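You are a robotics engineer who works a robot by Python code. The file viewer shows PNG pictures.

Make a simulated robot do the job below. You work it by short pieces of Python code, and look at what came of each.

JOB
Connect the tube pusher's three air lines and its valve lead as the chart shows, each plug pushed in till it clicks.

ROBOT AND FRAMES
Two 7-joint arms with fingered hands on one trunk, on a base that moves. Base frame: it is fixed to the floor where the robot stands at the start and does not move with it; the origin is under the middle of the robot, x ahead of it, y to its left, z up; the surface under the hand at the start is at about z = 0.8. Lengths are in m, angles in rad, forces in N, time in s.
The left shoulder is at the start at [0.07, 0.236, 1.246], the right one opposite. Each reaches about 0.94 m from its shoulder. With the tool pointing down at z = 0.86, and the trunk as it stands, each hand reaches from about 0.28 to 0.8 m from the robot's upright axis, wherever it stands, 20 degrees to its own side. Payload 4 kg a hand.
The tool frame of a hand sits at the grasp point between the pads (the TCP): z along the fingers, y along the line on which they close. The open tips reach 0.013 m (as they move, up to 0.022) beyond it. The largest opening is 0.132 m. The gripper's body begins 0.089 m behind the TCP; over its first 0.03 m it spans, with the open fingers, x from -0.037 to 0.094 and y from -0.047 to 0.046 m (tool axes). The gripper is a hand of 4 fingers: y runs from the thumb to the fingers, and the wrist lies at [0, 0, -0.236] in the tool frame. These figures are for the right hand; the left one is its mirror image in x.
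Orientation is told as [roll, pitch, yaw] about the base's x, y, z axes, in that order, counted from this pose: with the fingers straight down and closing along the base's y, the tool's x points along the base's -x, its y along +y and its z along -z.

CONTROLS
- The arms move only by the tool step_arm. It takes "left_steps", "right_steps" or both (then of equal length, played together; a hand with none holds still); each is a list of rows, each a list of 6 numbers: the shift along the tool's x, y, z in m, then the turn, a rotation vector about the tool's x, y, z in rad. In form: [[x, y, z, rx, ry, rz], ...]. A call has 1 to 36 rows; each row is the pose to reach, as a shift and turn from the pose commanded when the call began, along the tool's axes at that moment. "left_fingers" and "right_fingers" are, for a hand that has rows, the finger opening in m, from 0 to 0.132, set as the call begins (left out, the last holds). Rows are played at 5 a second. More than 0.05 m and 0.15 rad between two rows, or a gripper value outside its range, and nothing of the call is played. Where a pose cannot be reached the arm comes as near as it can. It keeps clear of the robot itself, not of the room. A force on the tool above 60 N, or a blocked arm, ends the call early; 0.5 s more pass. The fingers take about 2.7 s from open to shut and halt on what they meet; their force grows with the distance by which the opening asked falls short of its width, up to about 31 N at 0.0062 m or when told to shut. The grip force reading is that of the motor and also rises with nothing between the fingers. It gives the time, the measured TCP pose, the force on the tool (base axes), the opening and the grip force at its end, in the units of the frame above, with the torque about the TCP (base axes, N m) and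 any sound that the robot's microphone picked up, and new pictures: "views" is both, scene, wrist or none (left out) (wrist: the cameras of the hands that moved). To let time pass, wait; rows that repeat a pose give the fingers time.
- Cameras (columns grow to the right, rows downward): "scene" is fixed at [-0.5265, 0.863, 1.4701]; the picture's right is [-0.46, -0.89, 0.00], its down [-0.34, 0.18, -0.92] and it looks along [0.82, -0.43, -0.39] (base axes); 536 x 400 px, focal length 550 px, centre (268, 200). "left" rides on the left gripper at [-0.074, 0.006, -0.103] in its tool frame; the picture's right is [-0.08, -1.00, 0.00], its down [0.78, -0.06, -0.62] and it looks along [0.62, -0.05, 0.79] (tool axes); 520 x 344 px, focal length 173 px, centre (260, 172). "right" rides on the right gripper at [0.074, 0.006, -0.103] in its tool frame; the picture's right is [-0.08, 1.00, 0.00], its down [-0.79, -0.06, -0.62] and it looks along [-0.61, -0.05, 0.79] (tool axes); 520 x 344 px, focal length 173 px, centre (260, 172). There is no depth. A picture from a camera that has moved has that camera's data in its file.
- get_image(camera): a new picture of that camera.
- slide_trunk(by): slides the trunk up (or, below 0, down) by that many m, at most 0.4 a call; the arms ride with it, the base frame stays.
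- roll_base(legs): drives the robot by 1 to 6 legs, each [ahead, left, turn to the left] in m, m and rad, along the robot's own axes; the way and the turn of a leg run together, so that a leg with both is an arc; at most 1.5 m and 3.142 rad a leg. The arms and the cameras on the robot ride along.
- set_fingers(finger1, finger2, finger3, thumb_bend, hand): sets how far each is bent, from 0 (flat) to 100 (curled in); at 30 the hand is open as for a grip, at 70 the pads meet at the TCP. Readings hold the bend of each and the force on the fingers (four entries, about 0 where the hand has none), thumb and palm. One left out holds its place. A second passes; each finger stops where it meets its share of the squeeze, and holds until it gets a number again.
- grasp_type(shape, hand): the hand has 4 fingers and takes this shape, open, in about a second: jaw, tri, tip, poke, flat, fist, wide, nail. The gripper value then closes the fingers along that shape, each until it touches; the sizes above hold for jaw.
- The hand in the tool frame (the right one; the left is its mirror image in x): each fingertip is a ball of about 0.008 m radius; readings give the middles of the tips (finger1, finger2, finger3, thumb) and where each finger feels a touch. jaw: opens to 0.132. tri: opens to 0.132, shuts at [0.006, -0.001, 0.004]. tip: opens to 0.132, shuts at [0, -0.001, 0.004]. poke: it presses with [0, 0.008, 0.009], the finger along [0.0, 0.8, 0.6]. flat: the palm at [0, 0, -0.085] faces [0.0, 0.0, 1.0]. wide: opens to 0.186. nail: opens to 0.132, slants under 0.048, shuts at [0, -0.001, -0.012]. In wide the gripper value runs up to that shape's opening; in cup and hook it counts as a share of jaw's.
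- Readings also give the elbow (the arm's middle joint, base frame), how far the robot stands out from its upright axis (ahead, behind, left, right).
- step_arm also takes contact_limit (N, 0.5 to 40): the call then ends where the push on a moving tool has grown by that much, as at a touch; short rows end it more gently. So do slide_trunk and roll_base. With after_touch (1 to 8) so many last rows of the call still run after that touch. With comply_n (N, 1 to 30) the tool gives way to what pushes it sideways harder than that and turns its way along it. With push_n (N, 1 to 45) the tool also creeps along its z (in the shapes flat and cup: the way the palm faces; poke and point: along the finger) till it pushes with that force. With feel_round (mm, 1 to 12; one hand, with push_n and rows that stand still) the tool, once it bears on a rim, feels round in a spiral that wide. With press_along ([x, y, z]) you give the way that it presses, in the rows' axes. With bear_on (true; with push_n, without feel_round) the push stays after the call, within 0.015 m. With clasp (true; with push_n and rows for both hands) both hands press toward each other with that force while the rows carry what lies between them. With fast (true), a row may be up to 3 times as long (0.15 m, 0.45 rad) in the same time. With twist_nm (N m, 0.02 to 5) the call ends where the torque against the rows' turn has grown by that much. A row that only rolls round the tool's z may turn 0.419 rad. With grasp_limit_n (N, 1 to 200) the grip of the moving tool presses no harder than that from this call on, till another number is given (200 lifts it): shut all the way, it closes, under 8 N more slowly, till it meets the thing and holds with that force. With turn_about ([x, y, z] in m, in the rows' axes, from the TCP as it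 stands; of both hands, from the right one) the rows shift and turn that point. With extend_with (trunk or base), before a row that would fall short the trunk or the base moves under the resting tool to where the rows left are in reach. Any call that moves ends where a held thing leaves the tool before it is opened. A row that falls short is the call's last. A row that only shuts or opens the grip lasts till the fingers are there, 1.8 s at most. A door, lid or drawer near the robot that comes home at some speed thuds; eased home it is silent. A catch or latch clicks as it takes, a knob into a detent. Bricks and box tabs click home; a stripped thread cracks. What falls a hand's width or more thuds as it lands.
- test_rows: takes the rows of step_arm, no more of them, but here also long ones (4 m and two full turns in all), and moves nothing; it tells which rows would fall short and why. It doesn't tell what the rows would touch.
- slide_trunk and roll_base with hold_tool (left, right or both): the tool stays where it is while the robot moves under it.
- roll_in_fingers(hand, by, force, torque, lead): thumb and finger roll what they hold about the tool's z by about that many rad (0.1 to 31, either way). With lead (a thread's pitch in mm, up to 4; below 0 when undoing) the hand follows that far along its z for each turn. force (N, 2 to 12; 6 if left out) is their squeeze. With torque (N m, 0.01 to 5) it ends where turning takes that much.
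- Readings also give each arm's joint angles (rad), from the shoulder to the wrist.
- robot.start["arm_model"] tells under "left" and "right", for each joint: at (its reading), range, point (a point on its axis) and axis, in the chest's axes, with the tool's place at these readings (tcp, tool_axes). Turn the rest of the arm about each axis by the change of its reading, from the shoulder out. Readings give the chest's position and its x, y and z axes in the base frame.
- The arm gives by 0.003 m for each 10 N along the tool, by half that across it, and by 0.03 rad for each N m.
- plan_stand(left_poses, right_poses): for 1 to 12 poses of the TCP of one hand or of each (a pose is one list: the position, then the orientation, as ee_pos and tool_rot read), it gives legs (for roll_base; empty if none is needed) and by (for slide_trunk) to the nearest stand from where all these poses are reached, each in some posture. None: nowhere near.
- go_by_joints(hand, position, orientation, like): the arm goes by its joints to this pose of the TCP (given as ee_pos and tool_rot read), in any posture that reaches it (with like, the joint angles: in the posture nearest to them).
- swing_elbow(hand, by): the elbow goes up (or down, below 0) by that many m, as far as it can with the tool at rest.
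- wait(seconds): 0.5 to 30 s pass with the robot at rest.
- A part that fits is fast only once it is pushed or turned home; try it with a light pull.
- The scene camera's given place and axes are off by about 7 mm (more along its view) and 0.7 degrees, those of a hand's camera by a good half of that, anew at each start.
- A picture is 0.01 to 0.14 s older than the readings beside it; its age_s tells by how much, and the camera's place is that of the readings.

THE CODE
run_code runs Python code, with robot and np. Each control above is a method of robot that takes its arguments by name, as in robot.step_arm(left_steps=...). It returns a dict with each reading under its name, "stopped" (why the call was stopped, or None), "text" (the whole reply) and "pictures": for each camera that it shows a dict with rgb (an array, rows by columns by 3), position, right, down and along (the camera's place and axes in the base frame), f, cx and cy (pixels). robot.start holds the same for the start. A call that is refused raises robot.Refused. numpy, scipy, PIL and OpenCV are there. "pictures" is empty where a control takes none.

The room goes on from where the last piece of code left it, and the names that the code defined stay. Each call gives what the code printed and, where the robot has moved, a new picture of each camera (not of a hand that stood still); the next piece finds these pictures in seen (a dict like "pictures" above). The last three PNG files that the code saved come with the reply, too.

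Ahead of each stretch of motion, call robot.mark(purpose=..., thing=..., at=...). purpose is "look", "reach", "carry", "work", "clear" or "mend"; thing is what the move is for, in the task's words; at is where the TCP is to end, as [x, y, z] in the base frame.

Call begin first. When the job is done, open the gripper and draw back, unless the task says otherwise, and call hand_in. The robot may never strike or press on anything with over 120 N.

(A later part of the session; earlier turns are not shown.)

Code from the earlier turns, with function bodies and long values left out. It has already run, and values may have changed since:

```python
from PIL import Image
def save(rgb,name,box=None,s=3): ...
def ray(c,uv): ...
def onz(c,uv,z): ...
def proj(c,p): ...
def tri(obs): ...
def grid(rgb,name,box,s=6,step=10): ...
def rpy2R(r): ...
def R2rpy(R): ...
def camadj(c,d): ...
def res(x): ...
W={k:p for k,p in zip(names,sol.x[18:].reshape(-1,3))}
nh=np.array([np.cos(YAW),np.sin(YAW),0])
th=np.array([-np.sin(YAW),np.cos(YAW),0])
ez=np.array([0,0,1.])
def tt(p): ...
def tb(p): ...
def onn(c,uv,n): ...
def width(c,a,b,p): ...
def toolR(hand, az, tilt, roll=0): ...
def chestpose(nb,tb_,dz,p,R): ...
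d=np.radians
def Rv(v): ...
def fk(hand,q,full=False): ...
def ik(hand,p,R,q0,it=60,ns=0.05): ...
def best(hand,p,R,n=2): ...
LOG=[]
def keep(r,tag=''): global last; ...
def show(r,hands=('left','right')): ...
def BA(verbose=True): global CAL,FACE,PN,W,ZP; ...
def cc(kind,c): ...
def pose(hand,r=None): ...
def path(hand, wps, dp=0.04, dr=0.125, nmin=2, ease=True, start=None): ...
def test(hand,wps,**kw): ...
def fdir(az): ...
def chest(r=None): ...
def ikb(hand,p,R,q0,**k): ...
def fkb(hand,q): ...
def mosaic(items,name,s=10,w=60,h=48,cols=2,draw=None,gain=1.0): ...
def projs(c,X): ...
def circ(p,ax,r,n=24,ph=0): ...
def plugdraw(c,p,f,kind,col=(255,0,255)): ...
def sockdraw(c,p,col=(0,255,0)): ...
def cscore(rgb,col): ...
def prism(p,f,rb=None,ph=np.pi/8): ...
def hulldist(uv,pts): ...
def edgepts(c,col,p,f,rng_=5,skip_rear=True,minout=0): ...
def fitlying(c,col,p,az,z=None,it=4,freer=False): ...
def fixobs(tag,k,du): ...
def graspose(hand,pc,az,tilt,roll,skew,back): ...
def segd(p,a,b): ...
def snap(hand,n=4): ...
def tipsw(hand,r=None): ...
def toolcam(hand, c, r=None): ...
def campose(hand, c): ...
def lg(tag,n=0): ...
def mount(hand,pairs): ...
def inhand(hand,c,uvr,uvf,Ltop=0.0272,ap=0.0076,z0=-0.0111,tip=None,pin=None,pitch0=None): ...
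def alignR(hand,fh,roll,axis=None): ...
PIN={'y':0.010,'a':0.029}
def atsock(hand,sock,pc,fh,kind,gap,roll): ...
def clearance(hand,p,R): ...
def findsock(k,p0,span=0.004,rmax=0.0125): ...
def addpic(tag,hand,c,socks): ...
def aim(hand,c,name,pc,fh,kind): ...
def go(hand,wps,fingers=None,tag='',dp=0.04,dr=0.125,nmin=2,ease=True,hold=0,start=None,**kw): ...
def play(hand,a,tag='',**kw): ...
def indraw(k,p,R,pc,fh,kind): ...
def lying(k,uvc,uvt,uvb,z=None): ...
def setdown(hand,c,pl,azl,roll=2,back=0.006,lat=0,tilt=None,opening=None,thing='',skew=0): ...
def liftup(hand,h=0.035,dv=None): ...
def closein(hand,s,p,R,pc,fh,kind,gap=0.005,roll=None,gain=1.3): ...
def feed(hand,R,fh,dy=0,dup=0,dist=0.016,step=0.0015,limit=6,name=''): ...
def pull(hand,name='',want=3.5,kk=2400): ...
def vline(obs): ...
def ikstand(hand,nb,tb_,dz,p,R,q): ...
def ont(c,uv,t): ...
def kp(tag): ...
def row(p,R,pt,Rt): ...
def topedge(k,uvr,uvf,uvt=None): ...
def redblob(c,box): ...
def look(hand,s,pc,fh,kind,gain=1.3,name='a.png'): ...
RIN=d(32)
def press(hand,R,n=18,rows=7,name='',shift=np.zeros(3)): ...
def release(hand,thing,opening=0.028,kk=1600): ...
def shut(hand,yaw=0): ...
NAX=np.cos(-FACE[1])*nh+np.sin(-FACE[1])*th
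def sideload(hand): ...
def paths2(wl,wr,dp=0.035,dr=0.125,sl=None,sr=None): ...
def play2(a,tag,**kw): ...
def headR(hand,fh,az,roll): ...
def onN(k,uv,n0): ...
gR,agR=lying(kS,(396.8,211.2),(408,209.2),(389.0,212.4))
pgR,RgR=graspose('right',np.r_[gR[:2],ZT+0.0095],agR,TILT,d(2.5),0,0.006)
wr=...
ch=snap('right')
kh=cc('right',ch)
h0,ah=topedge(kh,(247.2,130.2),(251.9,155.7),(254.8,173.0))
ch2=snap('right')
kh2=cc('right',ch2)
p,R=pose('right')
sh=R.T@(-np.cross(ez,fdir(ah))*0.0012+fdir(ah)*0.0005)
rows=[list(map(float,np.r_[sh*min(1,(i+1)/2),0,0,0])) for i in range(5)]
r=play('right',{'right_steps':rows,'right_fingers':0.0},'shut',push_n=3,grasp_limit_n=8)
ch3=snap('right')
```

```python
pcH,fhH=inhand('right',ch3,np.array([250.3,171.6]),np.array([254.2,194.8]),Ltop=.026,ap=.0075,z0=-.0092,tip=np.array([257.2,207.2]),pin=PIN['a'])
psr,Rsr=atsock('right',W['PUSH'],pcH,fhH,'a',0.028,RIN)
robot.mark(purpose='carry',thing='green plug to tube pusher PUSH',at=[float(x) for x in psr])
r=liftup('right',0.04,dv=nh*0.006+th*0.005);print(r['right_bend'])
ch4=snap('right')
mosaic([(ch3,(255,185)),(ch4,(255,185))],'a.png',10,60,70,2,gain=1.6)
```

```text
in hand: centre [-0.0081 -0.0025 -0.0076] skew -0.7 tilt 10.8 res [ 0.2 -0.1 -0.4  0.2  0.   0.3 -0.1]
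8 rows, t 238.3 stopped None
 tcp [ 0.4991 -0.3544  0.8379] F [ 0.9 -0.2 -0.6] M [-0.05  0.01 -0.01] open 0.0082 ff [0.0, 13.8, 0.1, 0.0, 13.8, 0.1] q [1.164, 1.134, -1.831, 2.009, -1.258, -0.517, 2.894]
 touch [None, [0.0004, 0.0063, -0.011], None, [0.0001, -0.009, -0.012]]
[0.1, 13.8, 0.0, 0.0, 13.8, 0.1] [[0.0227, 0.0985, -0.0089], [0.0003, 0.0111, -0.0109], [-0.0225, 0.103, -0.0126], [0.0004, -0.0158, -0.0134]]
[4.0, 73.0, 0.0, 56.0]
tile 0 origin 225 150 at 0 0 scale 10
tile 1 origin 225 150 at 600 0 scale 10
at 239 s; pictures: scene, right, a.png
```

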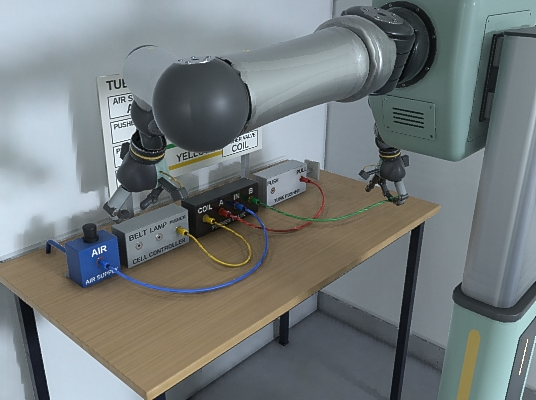

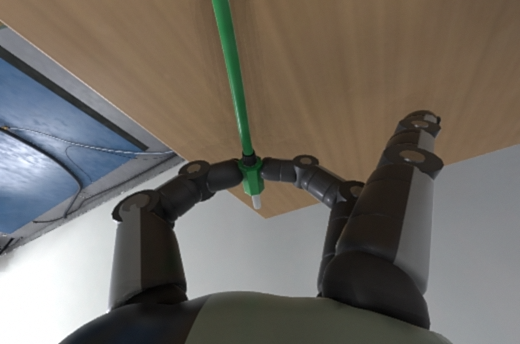

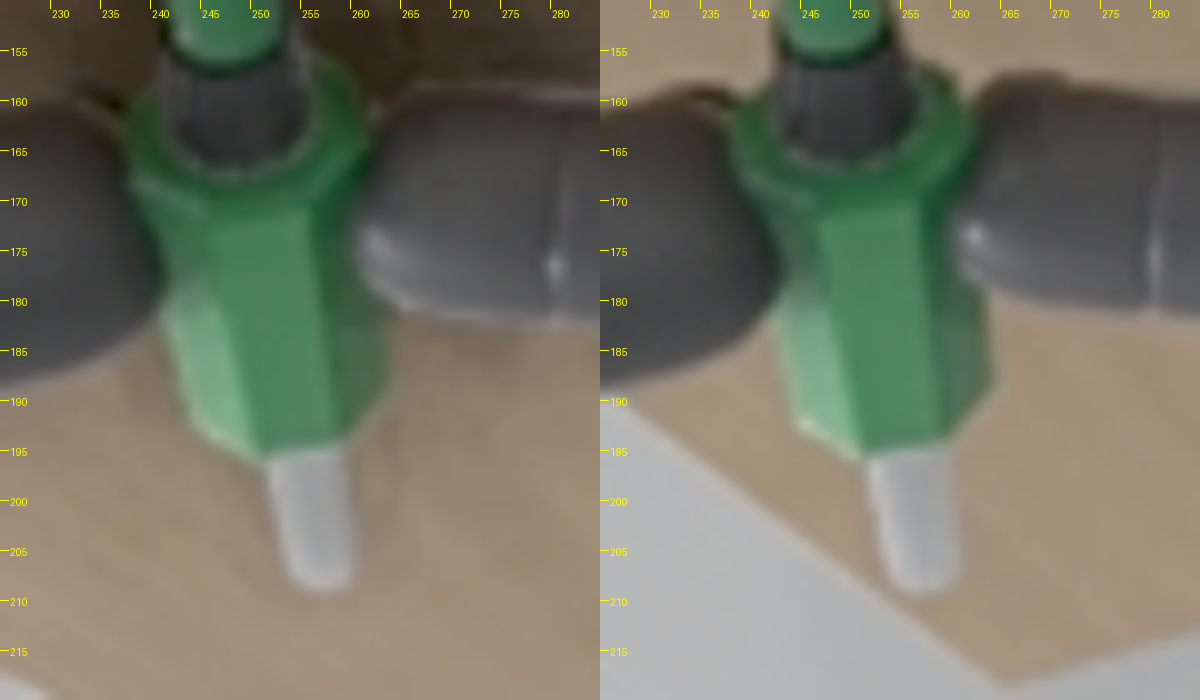

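```python
pcH,fhH=inhand('right',ch4,np.array([251.0,171.2]),np.array([254.7,194.8]),Ltop=.026,ap=.0075,z0=-.0092,tip=np.array([257.3,207.5]),pin=PIN['a'])
psr,Rsr=atsock('right',W['PUSH'],pcH,fhH,'a',0.028,RIN)
wr=[(tb([0.56,-0.315,0.87]),headR('right',fhH,d(-66),d(10))),(tb([0.645,-0.20,0.872]),headR('right',fhH,d(-16),d(28))),(psr,Rsr)]
rows=path('right',wr,dp=0.028);tr_=robot.test_rows(right_steps=rows)['text'];print(len(rows),tr_)
if tr_.startswith('every row'):
    r=go('right',wr,dp=0.028,hold=1,tag='to PUSH');print(r['right_bend'])
    ch5=snap('right',8)
    mosaic([(ch5,(256,198),indraw(cc('right',ch5),*campose('right',ch5),pcH,fhH,'a'))],'a.png',13,70,80,1,gain=1.4)
```

```text
in hand: centre [-0.0079 -0.0021 -0.0077] skew -1.0 tilt 10.3 res [ 0.3 -0.1 -0.6  0.1  0.   0.5 -0.1]
20 every row is in reach
right fingertips at the last pose, as now bent (base frame): [[0.674, 0.165, 0.899], [0.722, 0.1, 0.858], [0.717, 0.178, 0.912], [0.73, 0.078, 0.845]]
21 rows, t 244.1 stopped None
 tcp [ 0.7147 -0.1534  0.845 ] F [ 0.7 -0.9 -0.4] M [ 0.02 -0.02  0.03] open 0.1008 ff [0.0, 13.8, 0.0, 0.0, 13.9, 0.1] q [1.211, 0.88, -1.836, 1.553, -0.538, 0.124, 0.66]
 touch [None, [-0.0007, 0.0068, -0.0107], None, [0.0002, -0.0096, -0.0117]]
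[5.0, 73.0, 0.0, 56.0]
tile 0 origin 221 158 at 0 0 scale 13
at 244 s; pictures: scene, right, a.png
```

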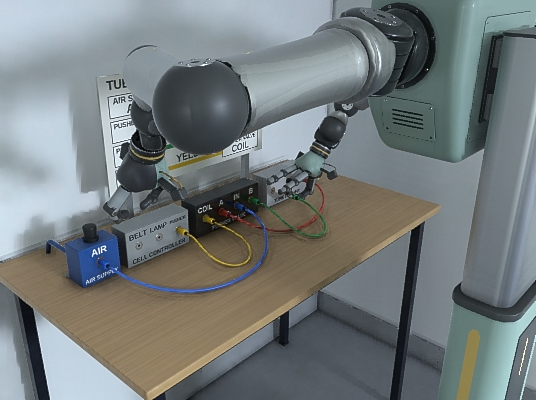

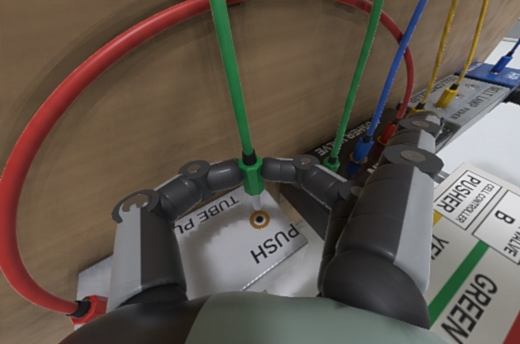

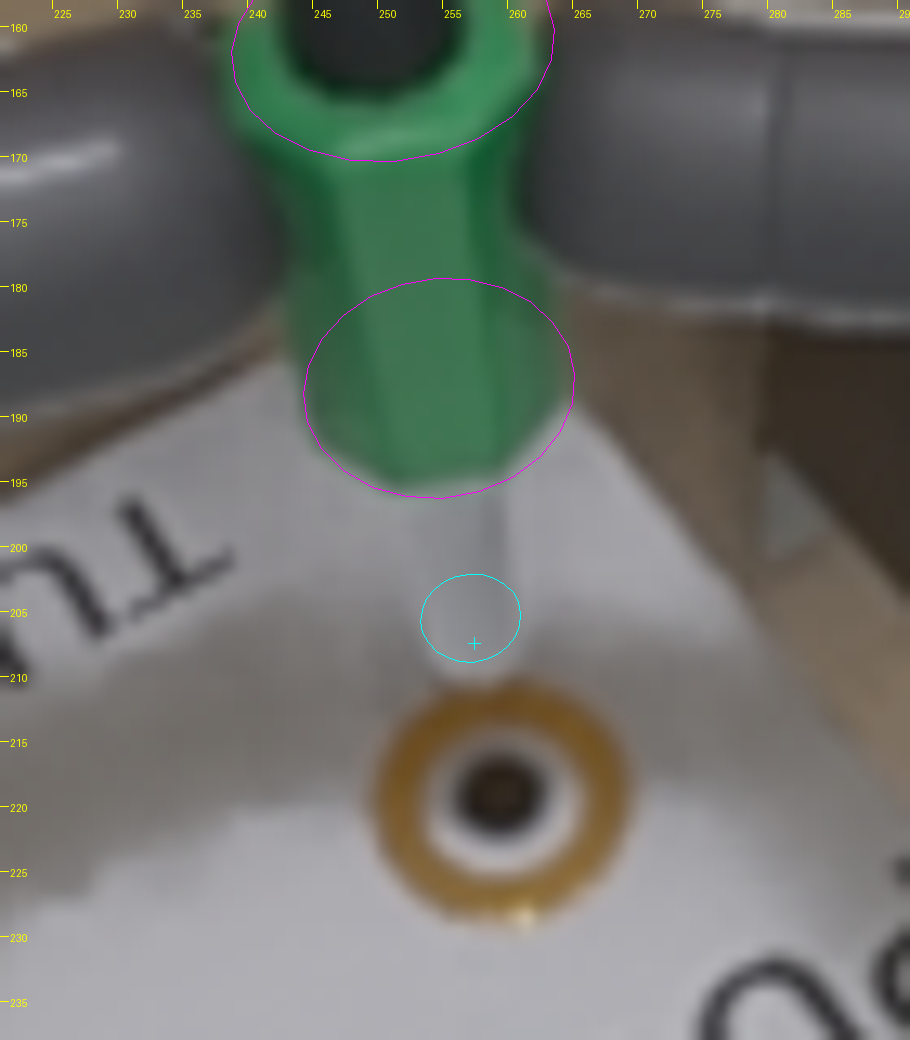

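```python
pcH,fhH=inhand('right',ch5,np.array([251.0,170.6]),np.array([254.7,195.0]),Ltop=.026,ap=.0075,z0=-.0092,tip=np.array([257.5,208.6]),pin=PIN['a'])
sP,p,R=aim('right',ch5,'PUSH',pcH,fhH,'a');print(tt(sP),tt(W['PUSH']))
ch6,kh6,p,R=closein('right',sP,p,R,pcH,fhH,'a',gap=.0045,gain=1.3)
```

```text
in hand: centre [-0.0077 -0.0021 -0.008 ] skew -0.9 tilt 8.9 res [ 0.2 -0.1 -0.4  0.2  0.   0.3 -0.1]
socket - tip (along, left, up) mm [27.6  1.9 -3.2] axis error deg [-0.8  1.1] q 0.55
[ 0.7936 -0.158   0.8492] [ 0.7936 -0.1595  0.8494]
6 rows, t 248.4 stopped None
 tcp [ 0.7385 -0.1515  0.8391] F [-0.8 -0.5 -0.9] M [ 0.01 -0.01  0.06] open 0.1008 ff [0.1, 13.7, 0.0, 0.0, 14.0, 0.0] q [1.222, 0.805, -1.833, 1.426, -0.574, 0.199, 0.641]
 touch [None, [-0.0007, 0.0056, -0.0112], None, [0.0006, -0.0099, -0.0119]]
socket - tip [3.8 0.4 3.3] px sock [260.2292 213.2119] tip [257.6311 208.5453] axis at face [257.9248 210.7326]
tile 0 origin 218 150 at 0 0 scale 13
at 249 s; pictures: scene, right, a.png
```

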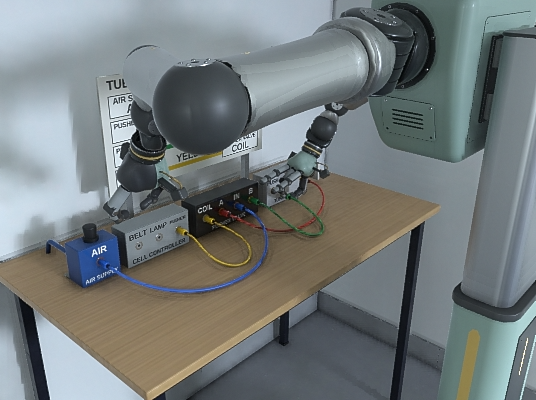

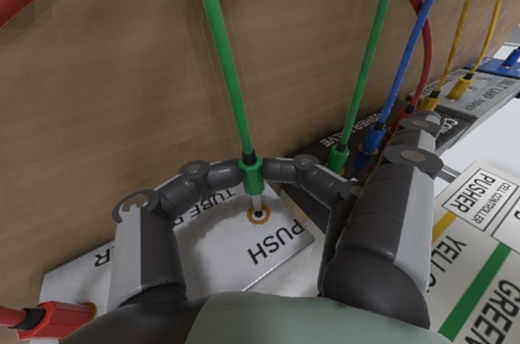

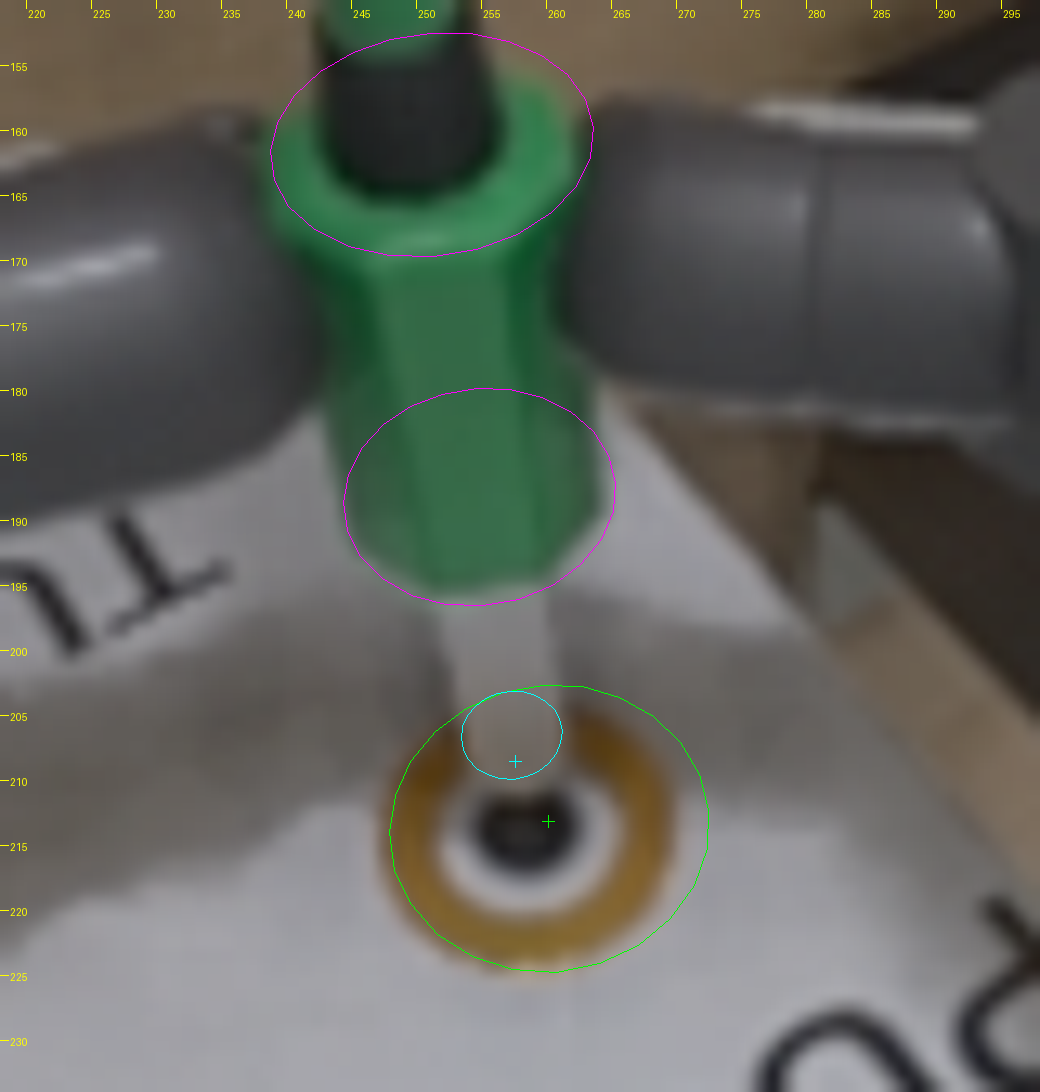

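```python
robot.mark(purpose='work',thing='green plug into tube pusher PUSH',at=[float(x) for x in p+NAX*0.035])
r=feed('right',R,fhH,0.0004,0.0016,dist=.036,step=.0018,name='PUSH')
ch7,kh7,p,R=look('right',sP,pcH,fhH,'a',1.3,'a.png')
```

```text
21 rows, t 252.2 stopped stopped in row 15 (right hand): the force on the tool changed by as much as was asked; the commanded pose now lies on the row's line, as far along as the tool got
 tcp [ 0.7587 -0.1526  0.8423] F [2.2 0.3 0.2] M [0.03 0.01 0.06] open 0.1008 ff [0.1, 13.9, 0.0, 0.1, 13.7, 0.0] q [1.244, 0.763, -1.854, 1.351, -0.572, 0.244, 0.642]
 touch [None, [-0.0005, 0.0061, -0.0113], None, [0.0001, -0.0089, -0.012]]
  > stopped in row 15 (right hand): the force on the tool changed by as much as was asked; the commanded pose now lies on the row's line, as far along as the tool got
socket - tip [-16.2   0.7   1. ] px sock [257.5649 198.6499] tip [257.6311 208.5453] axis at face [256.2375 198.1673]
tile 0 origin 218 150 at 0 0 scale 13
at 252 s; pictures: scene, right, a.png
```

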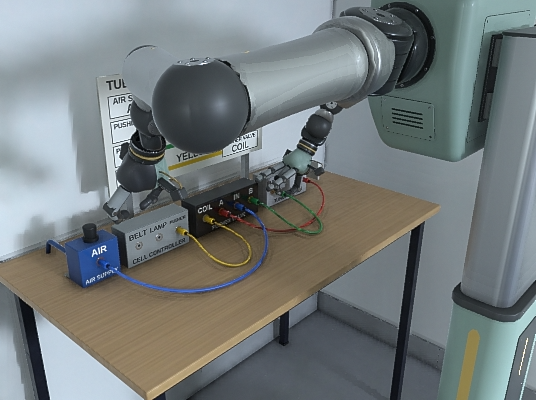

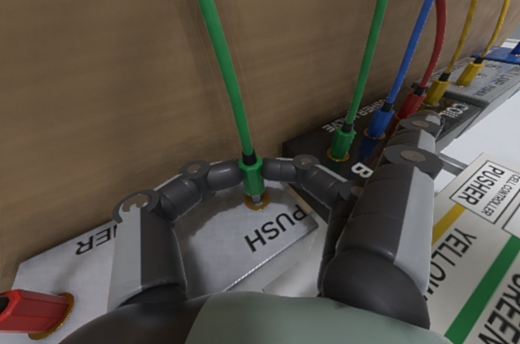

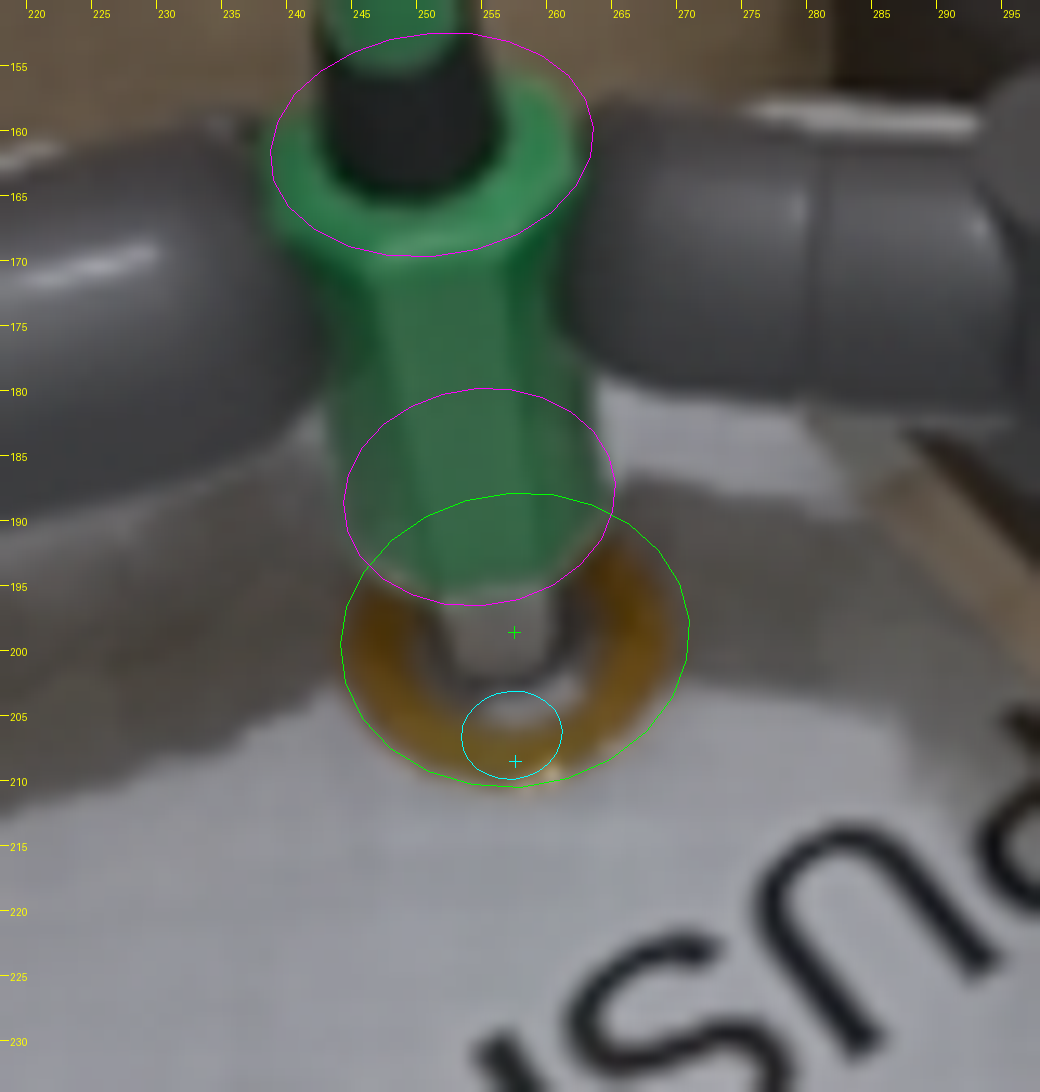

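```python
r=press('right',R,n=21,rows=9,name='PUSH')
ch8,kh8,p,R=look('right',sP,pcH,fhH,'a',1.5,'a.png')
```

```text
9 rows, t 254.2 stopped None
 tcp [ 0.7756 -0.1526  0.8425] F [-13.7   1.    3.3] M [-0.04 -0.1  -0.1 ] open 0.1005 ff [0.1, 15.1, 0.0, 0.1, 13.3, 0.0] q [1.248, 0.703, -1.852, 1.246, -0.593, 0.302, 0.63]
 meanF [-10.1   0.9   1.5]
 touch [None, [0.0002, 0.0058, -0.0114], None, [0.0007, -0.0084, -0.0123]]
  > heard: snap
socket - tip [-33.3   0.    1. ] px sock [255.1889 185.9615] tip [257.6311 208.5453] axis at face [254.4993 185.2233]
tile 0 origin 218 150 at 0 0 scale 13
at 254 s; pictures: scene, right, a.png
```

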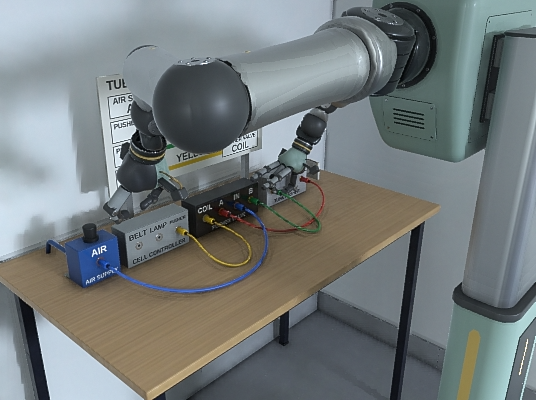

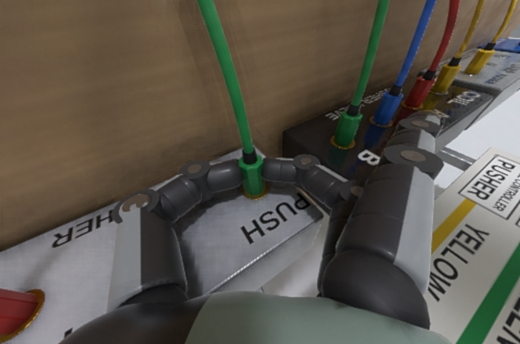

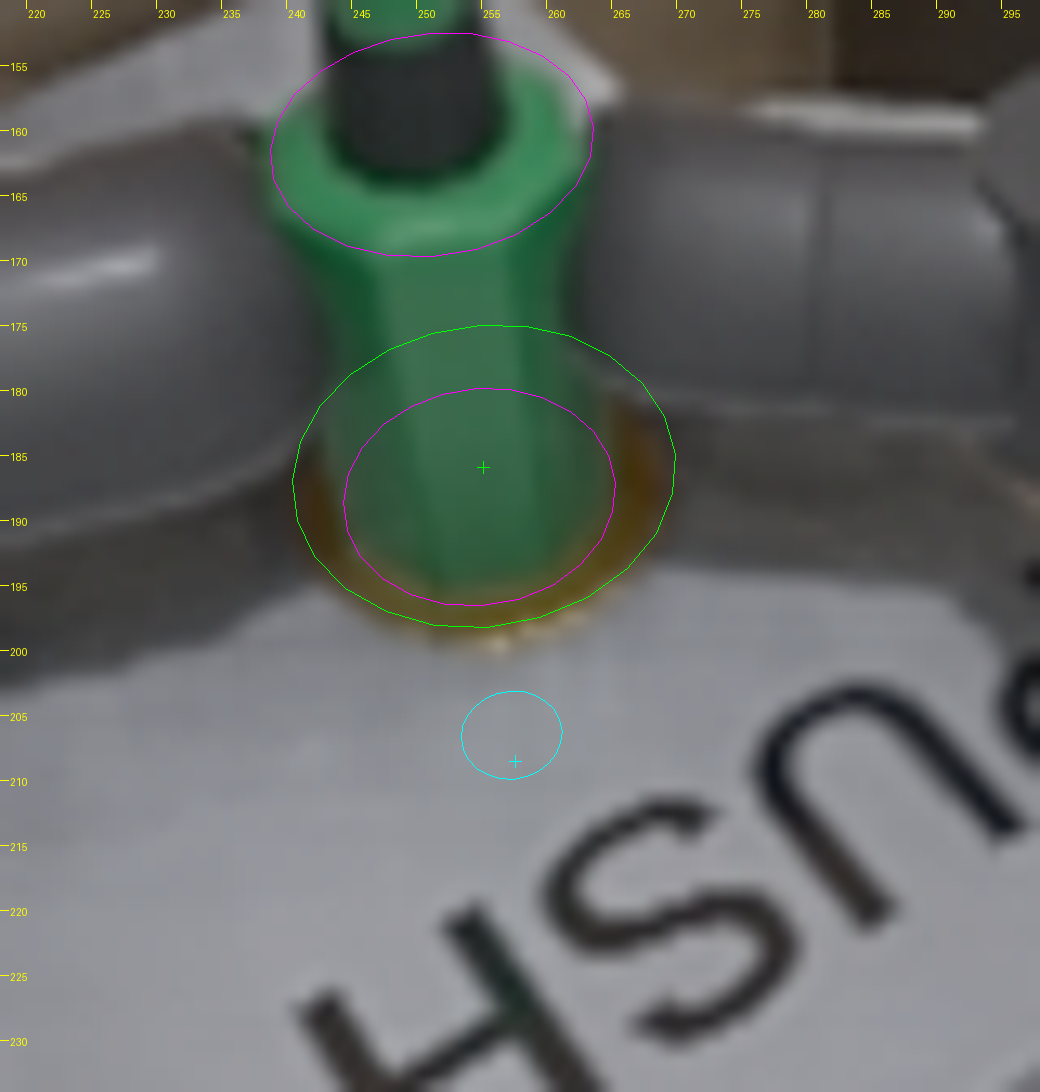

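```python
p0_=pose('right')[0]
r=pull('right','PUSH',want=3.5,kk=1650)
ch9=snap('right');mosaic([(ch8,(254,185)),(ch9,(254,185))],'b.png',9,60,60,2,gain=1.8)
if np.array(r['right_wrist_force'])@NAX>1.5 and (p0_-pose('right')[0])@NAX<0.004:
    r=release('right','green plug in tube pusher PUSH')
```

```text
5 rows, t 255.2 stopped None
 tcp [ 0.7752 -0.1517  0.8413] F [1.7 0.4 0.4] M [ 0.01 -0.03  0.05] open 0.1007 ff [0.1, 13.5, 0.0, 0.0, 13.1, 0.1] q [1.246, 0.723, -1.845, 1.278, -0.588, 0.279, 0.632]
 touch [None, [0.0, 0.0059, -0.0116], None, [-0.0004, -0.0095, -0.0118]]
 drew back 10.4 moved [-0.4  0.9 -1.2]
tile 0 origin 224 155 at 0 0 scale 9
tile 1 origin 224 155 at 540 0 scale 9
3 rows, t 256.3 stopped None
 tcp [ 0.7738 -0.153   0.8427] F [ 0.7  0.1 -0.6] M [-0.03 -0.01  0.  ] open 0.0212 ff [0.0, 0.0, 0.0, 0.0, 0.1, 0.1] q [1.246, 0.723, -1.847, 1.276, -0.59, 0.283, 0.63]
 meanF [0.7 0.4 0.2]
at 256 s; pictures: scene, right, b.png
```

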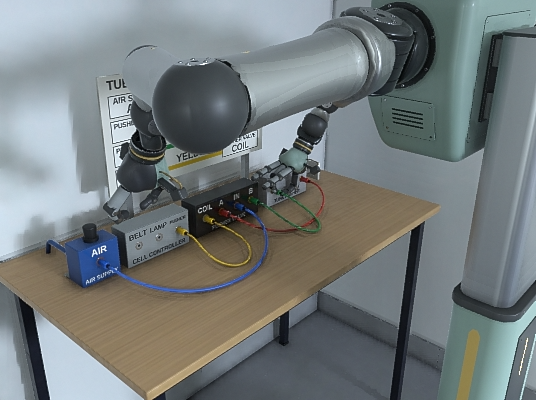

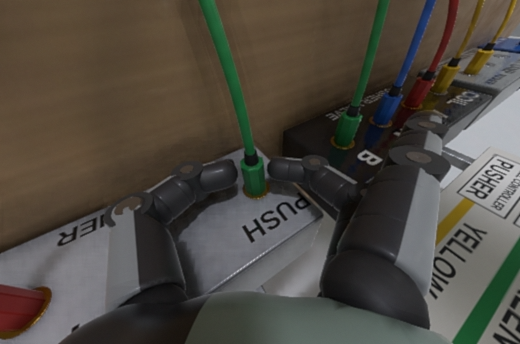

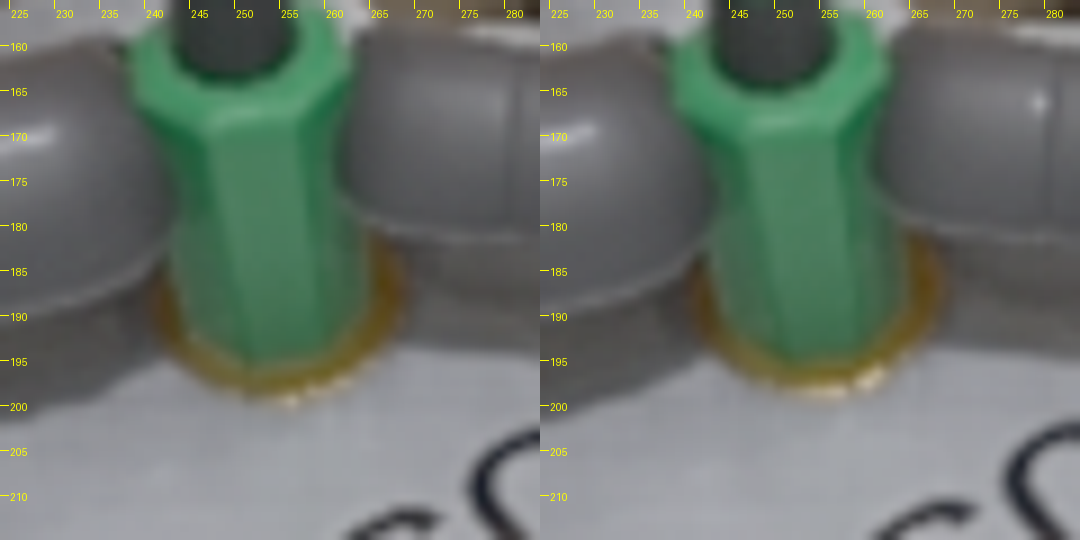

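```python
p,R=pose('right')
wr=[(p+R@np.array([0,0,-0.055])-NAX*0.02,R),(tb([0.60,-0.15,1.02]),toolR('right',d(0),d(12),d(3)))]
rows=path('right',wr,dp=0.03);tr_=robot.test_rows(right_steps=rows)['text'];print(len(rows),tr_)
if tr_.startswith('every row'):
    robot.mark(purpose='clear',thing='green plug in tube pusher PUSH',at=[float(x) for x in wr[-1][0]])
    r=go('right',wr,dp=0.03,fingers=0.046,hold=1,tag='clear')
    cF=snap('right',6);cL=snap('left',6);SF=snap('scene',6)
    Image.fromarray(SF['rgb'][150:320,40:350]).resize((1395,765),Image.BICUBIC).save('s.png')
    g_=lambda c:(255*(c['rgb']/255.)**(1/1.4)).astype(np.uint8)
    Image.fromarray(g_(cF)[::-1,::-1]).resize((1560,1032),Image.BICUBIC).save('a.png')
    Image.fromarray(g_(cL)[::-1,::-1]).resize((1560,1032),Image.BICUBIC).save('b.png')
```

```text
11 every row is in reach
right fingertips at the last pose, as now bent (base frame): [[0.56, 0.144, 1.028], [0.607, 0.079, 1.032], [0.6, 0.164, 1.044], [0.622, 0.038, 1.032]]
12 rows, t 259.5 stopped None
 tcp [ 0.5997 -0.1508  1.0209] F [-0.6  0.2  0.7] M [0.   0.   0.03] open 0.044 ff [0.1, 0.0, 0.1, 0.0, 0.1, 0.1] q [1.744, 0.817, -1.883, 2.3, -1.276, -0.237, 1.452]
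at 259 s; pictures: scene, right, s.png, a.png, b.png
```

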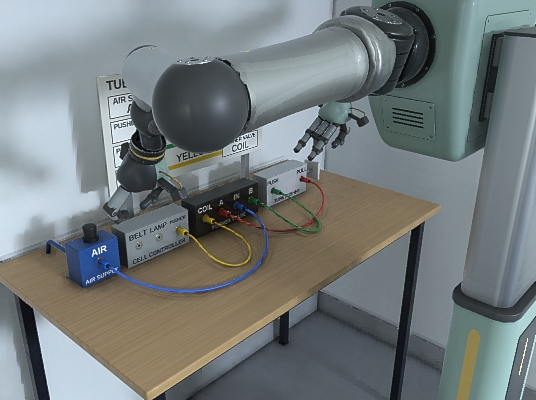

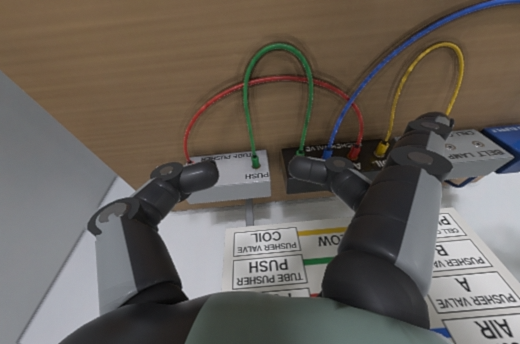

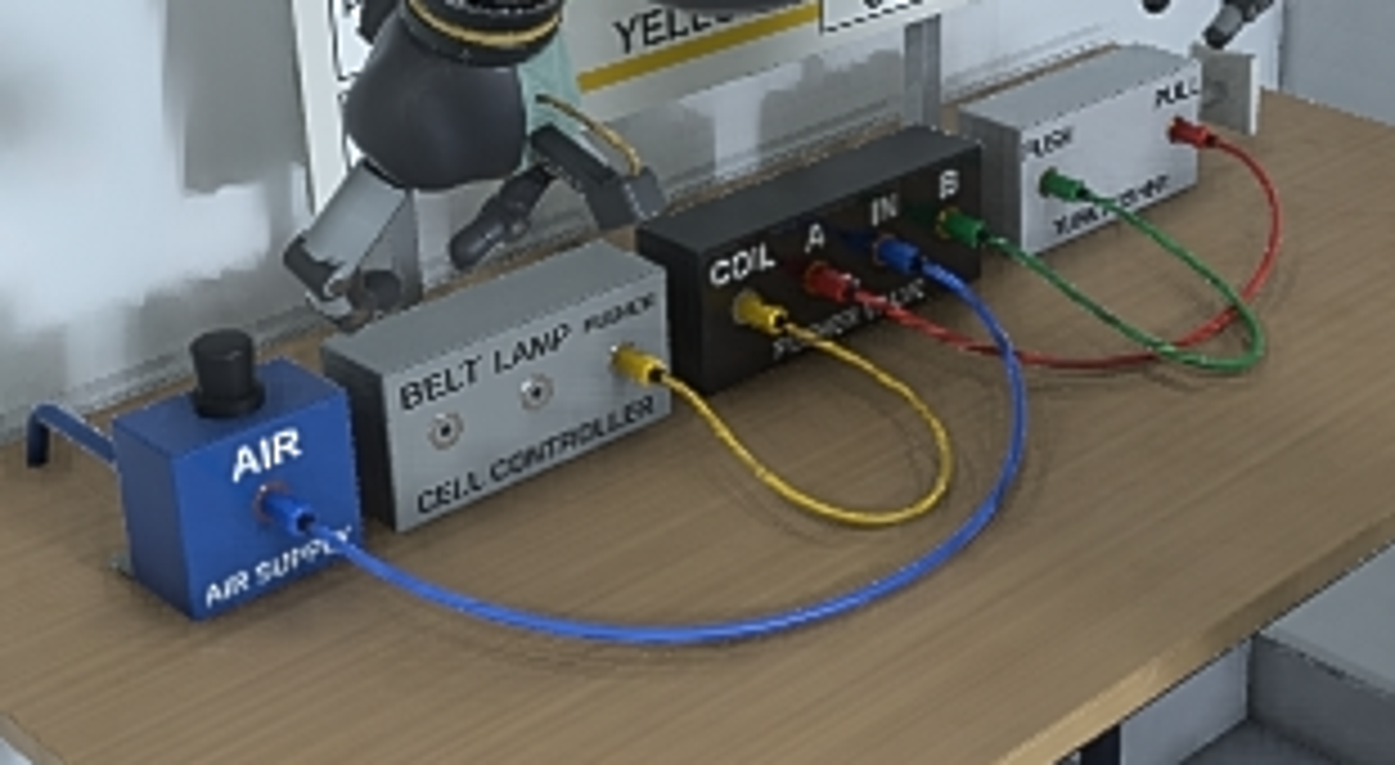

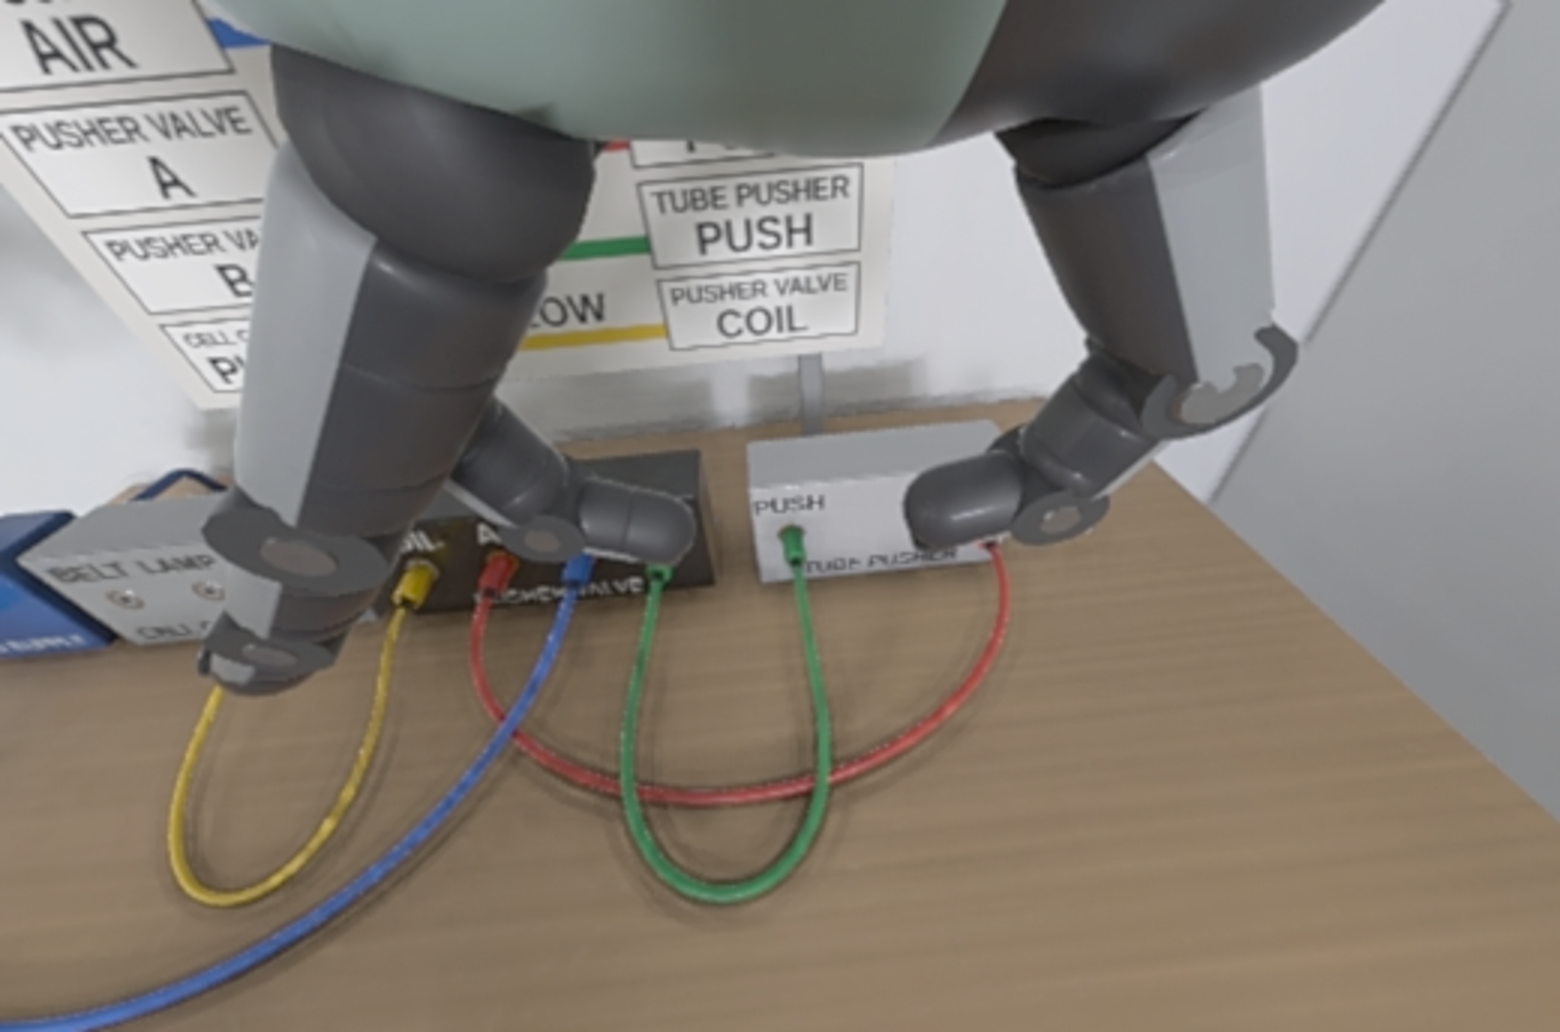

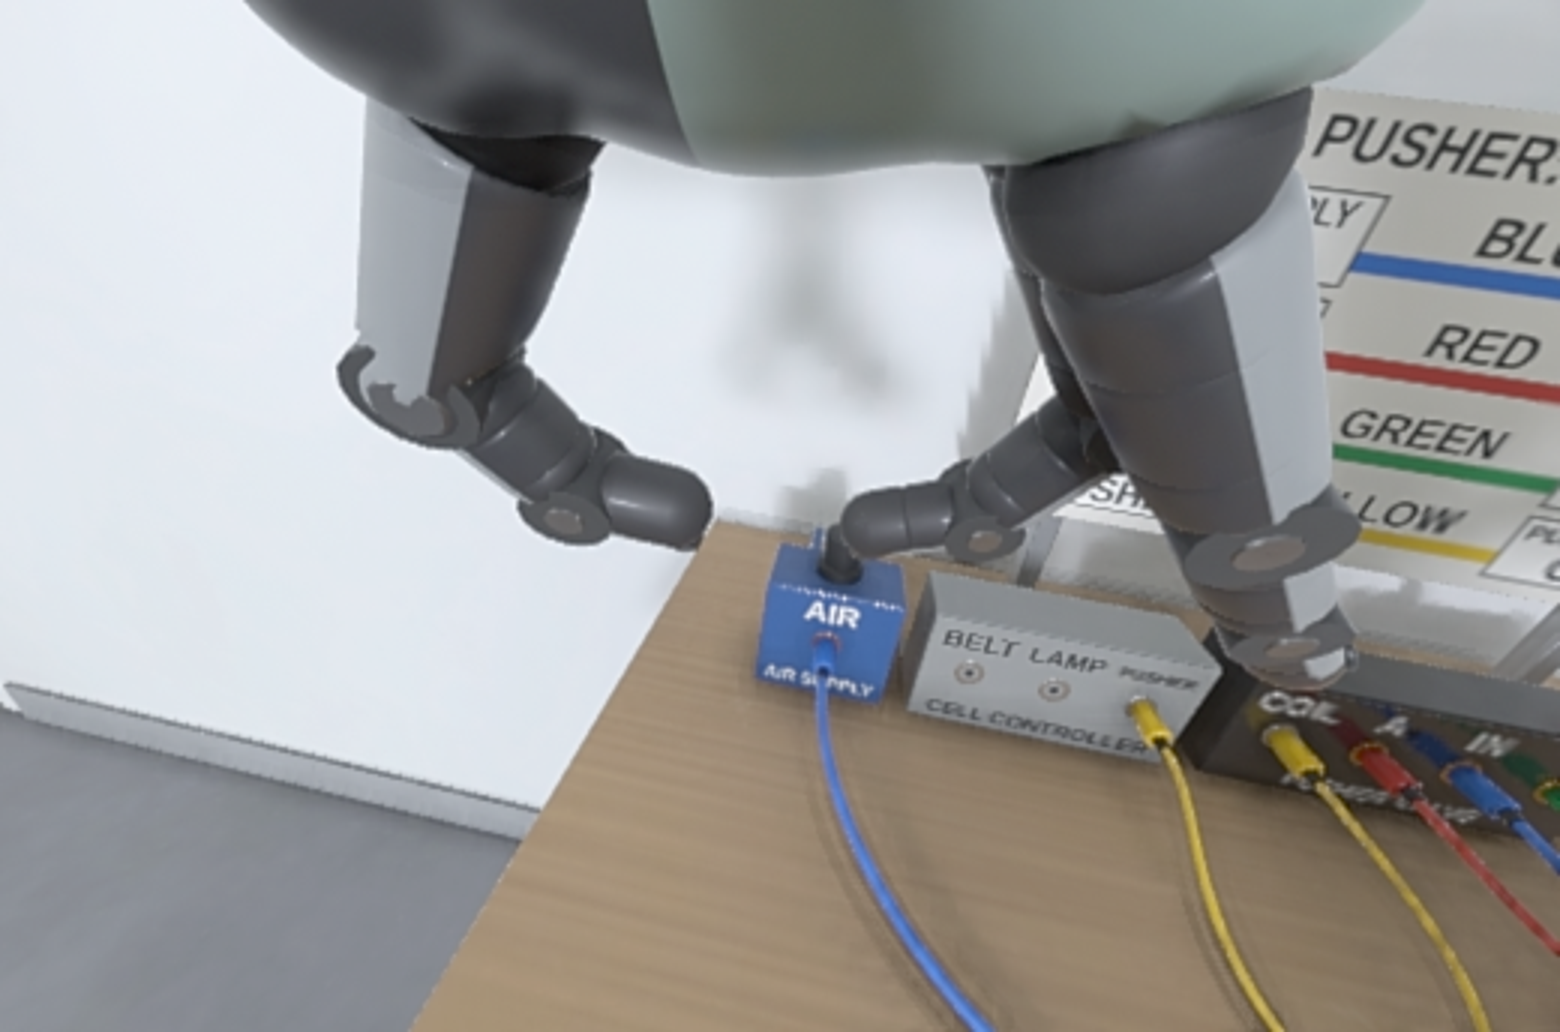

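```python
for t_,r_ in LOG:
    hs=[l for l in r_['text'].split('\n') if 'heard' in l]
    if hs or (r_['stopped'] and 'as much as was asked' not in r_['stopped']):print(t_,r_['time'],hs,r_['stopped'])
print('max force',max(np.linalg.norm(r_[h+'_wrist_force']) for t_,r_ in LOG for h in ('left','right')))
print(last['left_opening'],last['right_opening'],tt(last['left_ee_pos']),tt(last['right_ee_pos']))
```

```text
press COIL 43.6 ['heard: snap'] None
press PUSHER 65.0 ['heard: snap'] None
press A 130.7 ['heard: snap'] None
press PULL 158.7 ['heard: snap'] None
press IN 189.4 ['heard: snap'] None
press AIR 198.7 ['heard: snap'] None
press B 223.6 ['heard: snap'] None
press PUSH 254.2 ['heard: snap'] None
max force 21.66310227091217
0.0288 0.044 [0.5985 0.4596 1.0412] [ 0.5997 -0.1508  1.0209]
at 259 s; pictures: none, as the robot has not moved
```

Request:
hand_in()

```text
Handed in.
```

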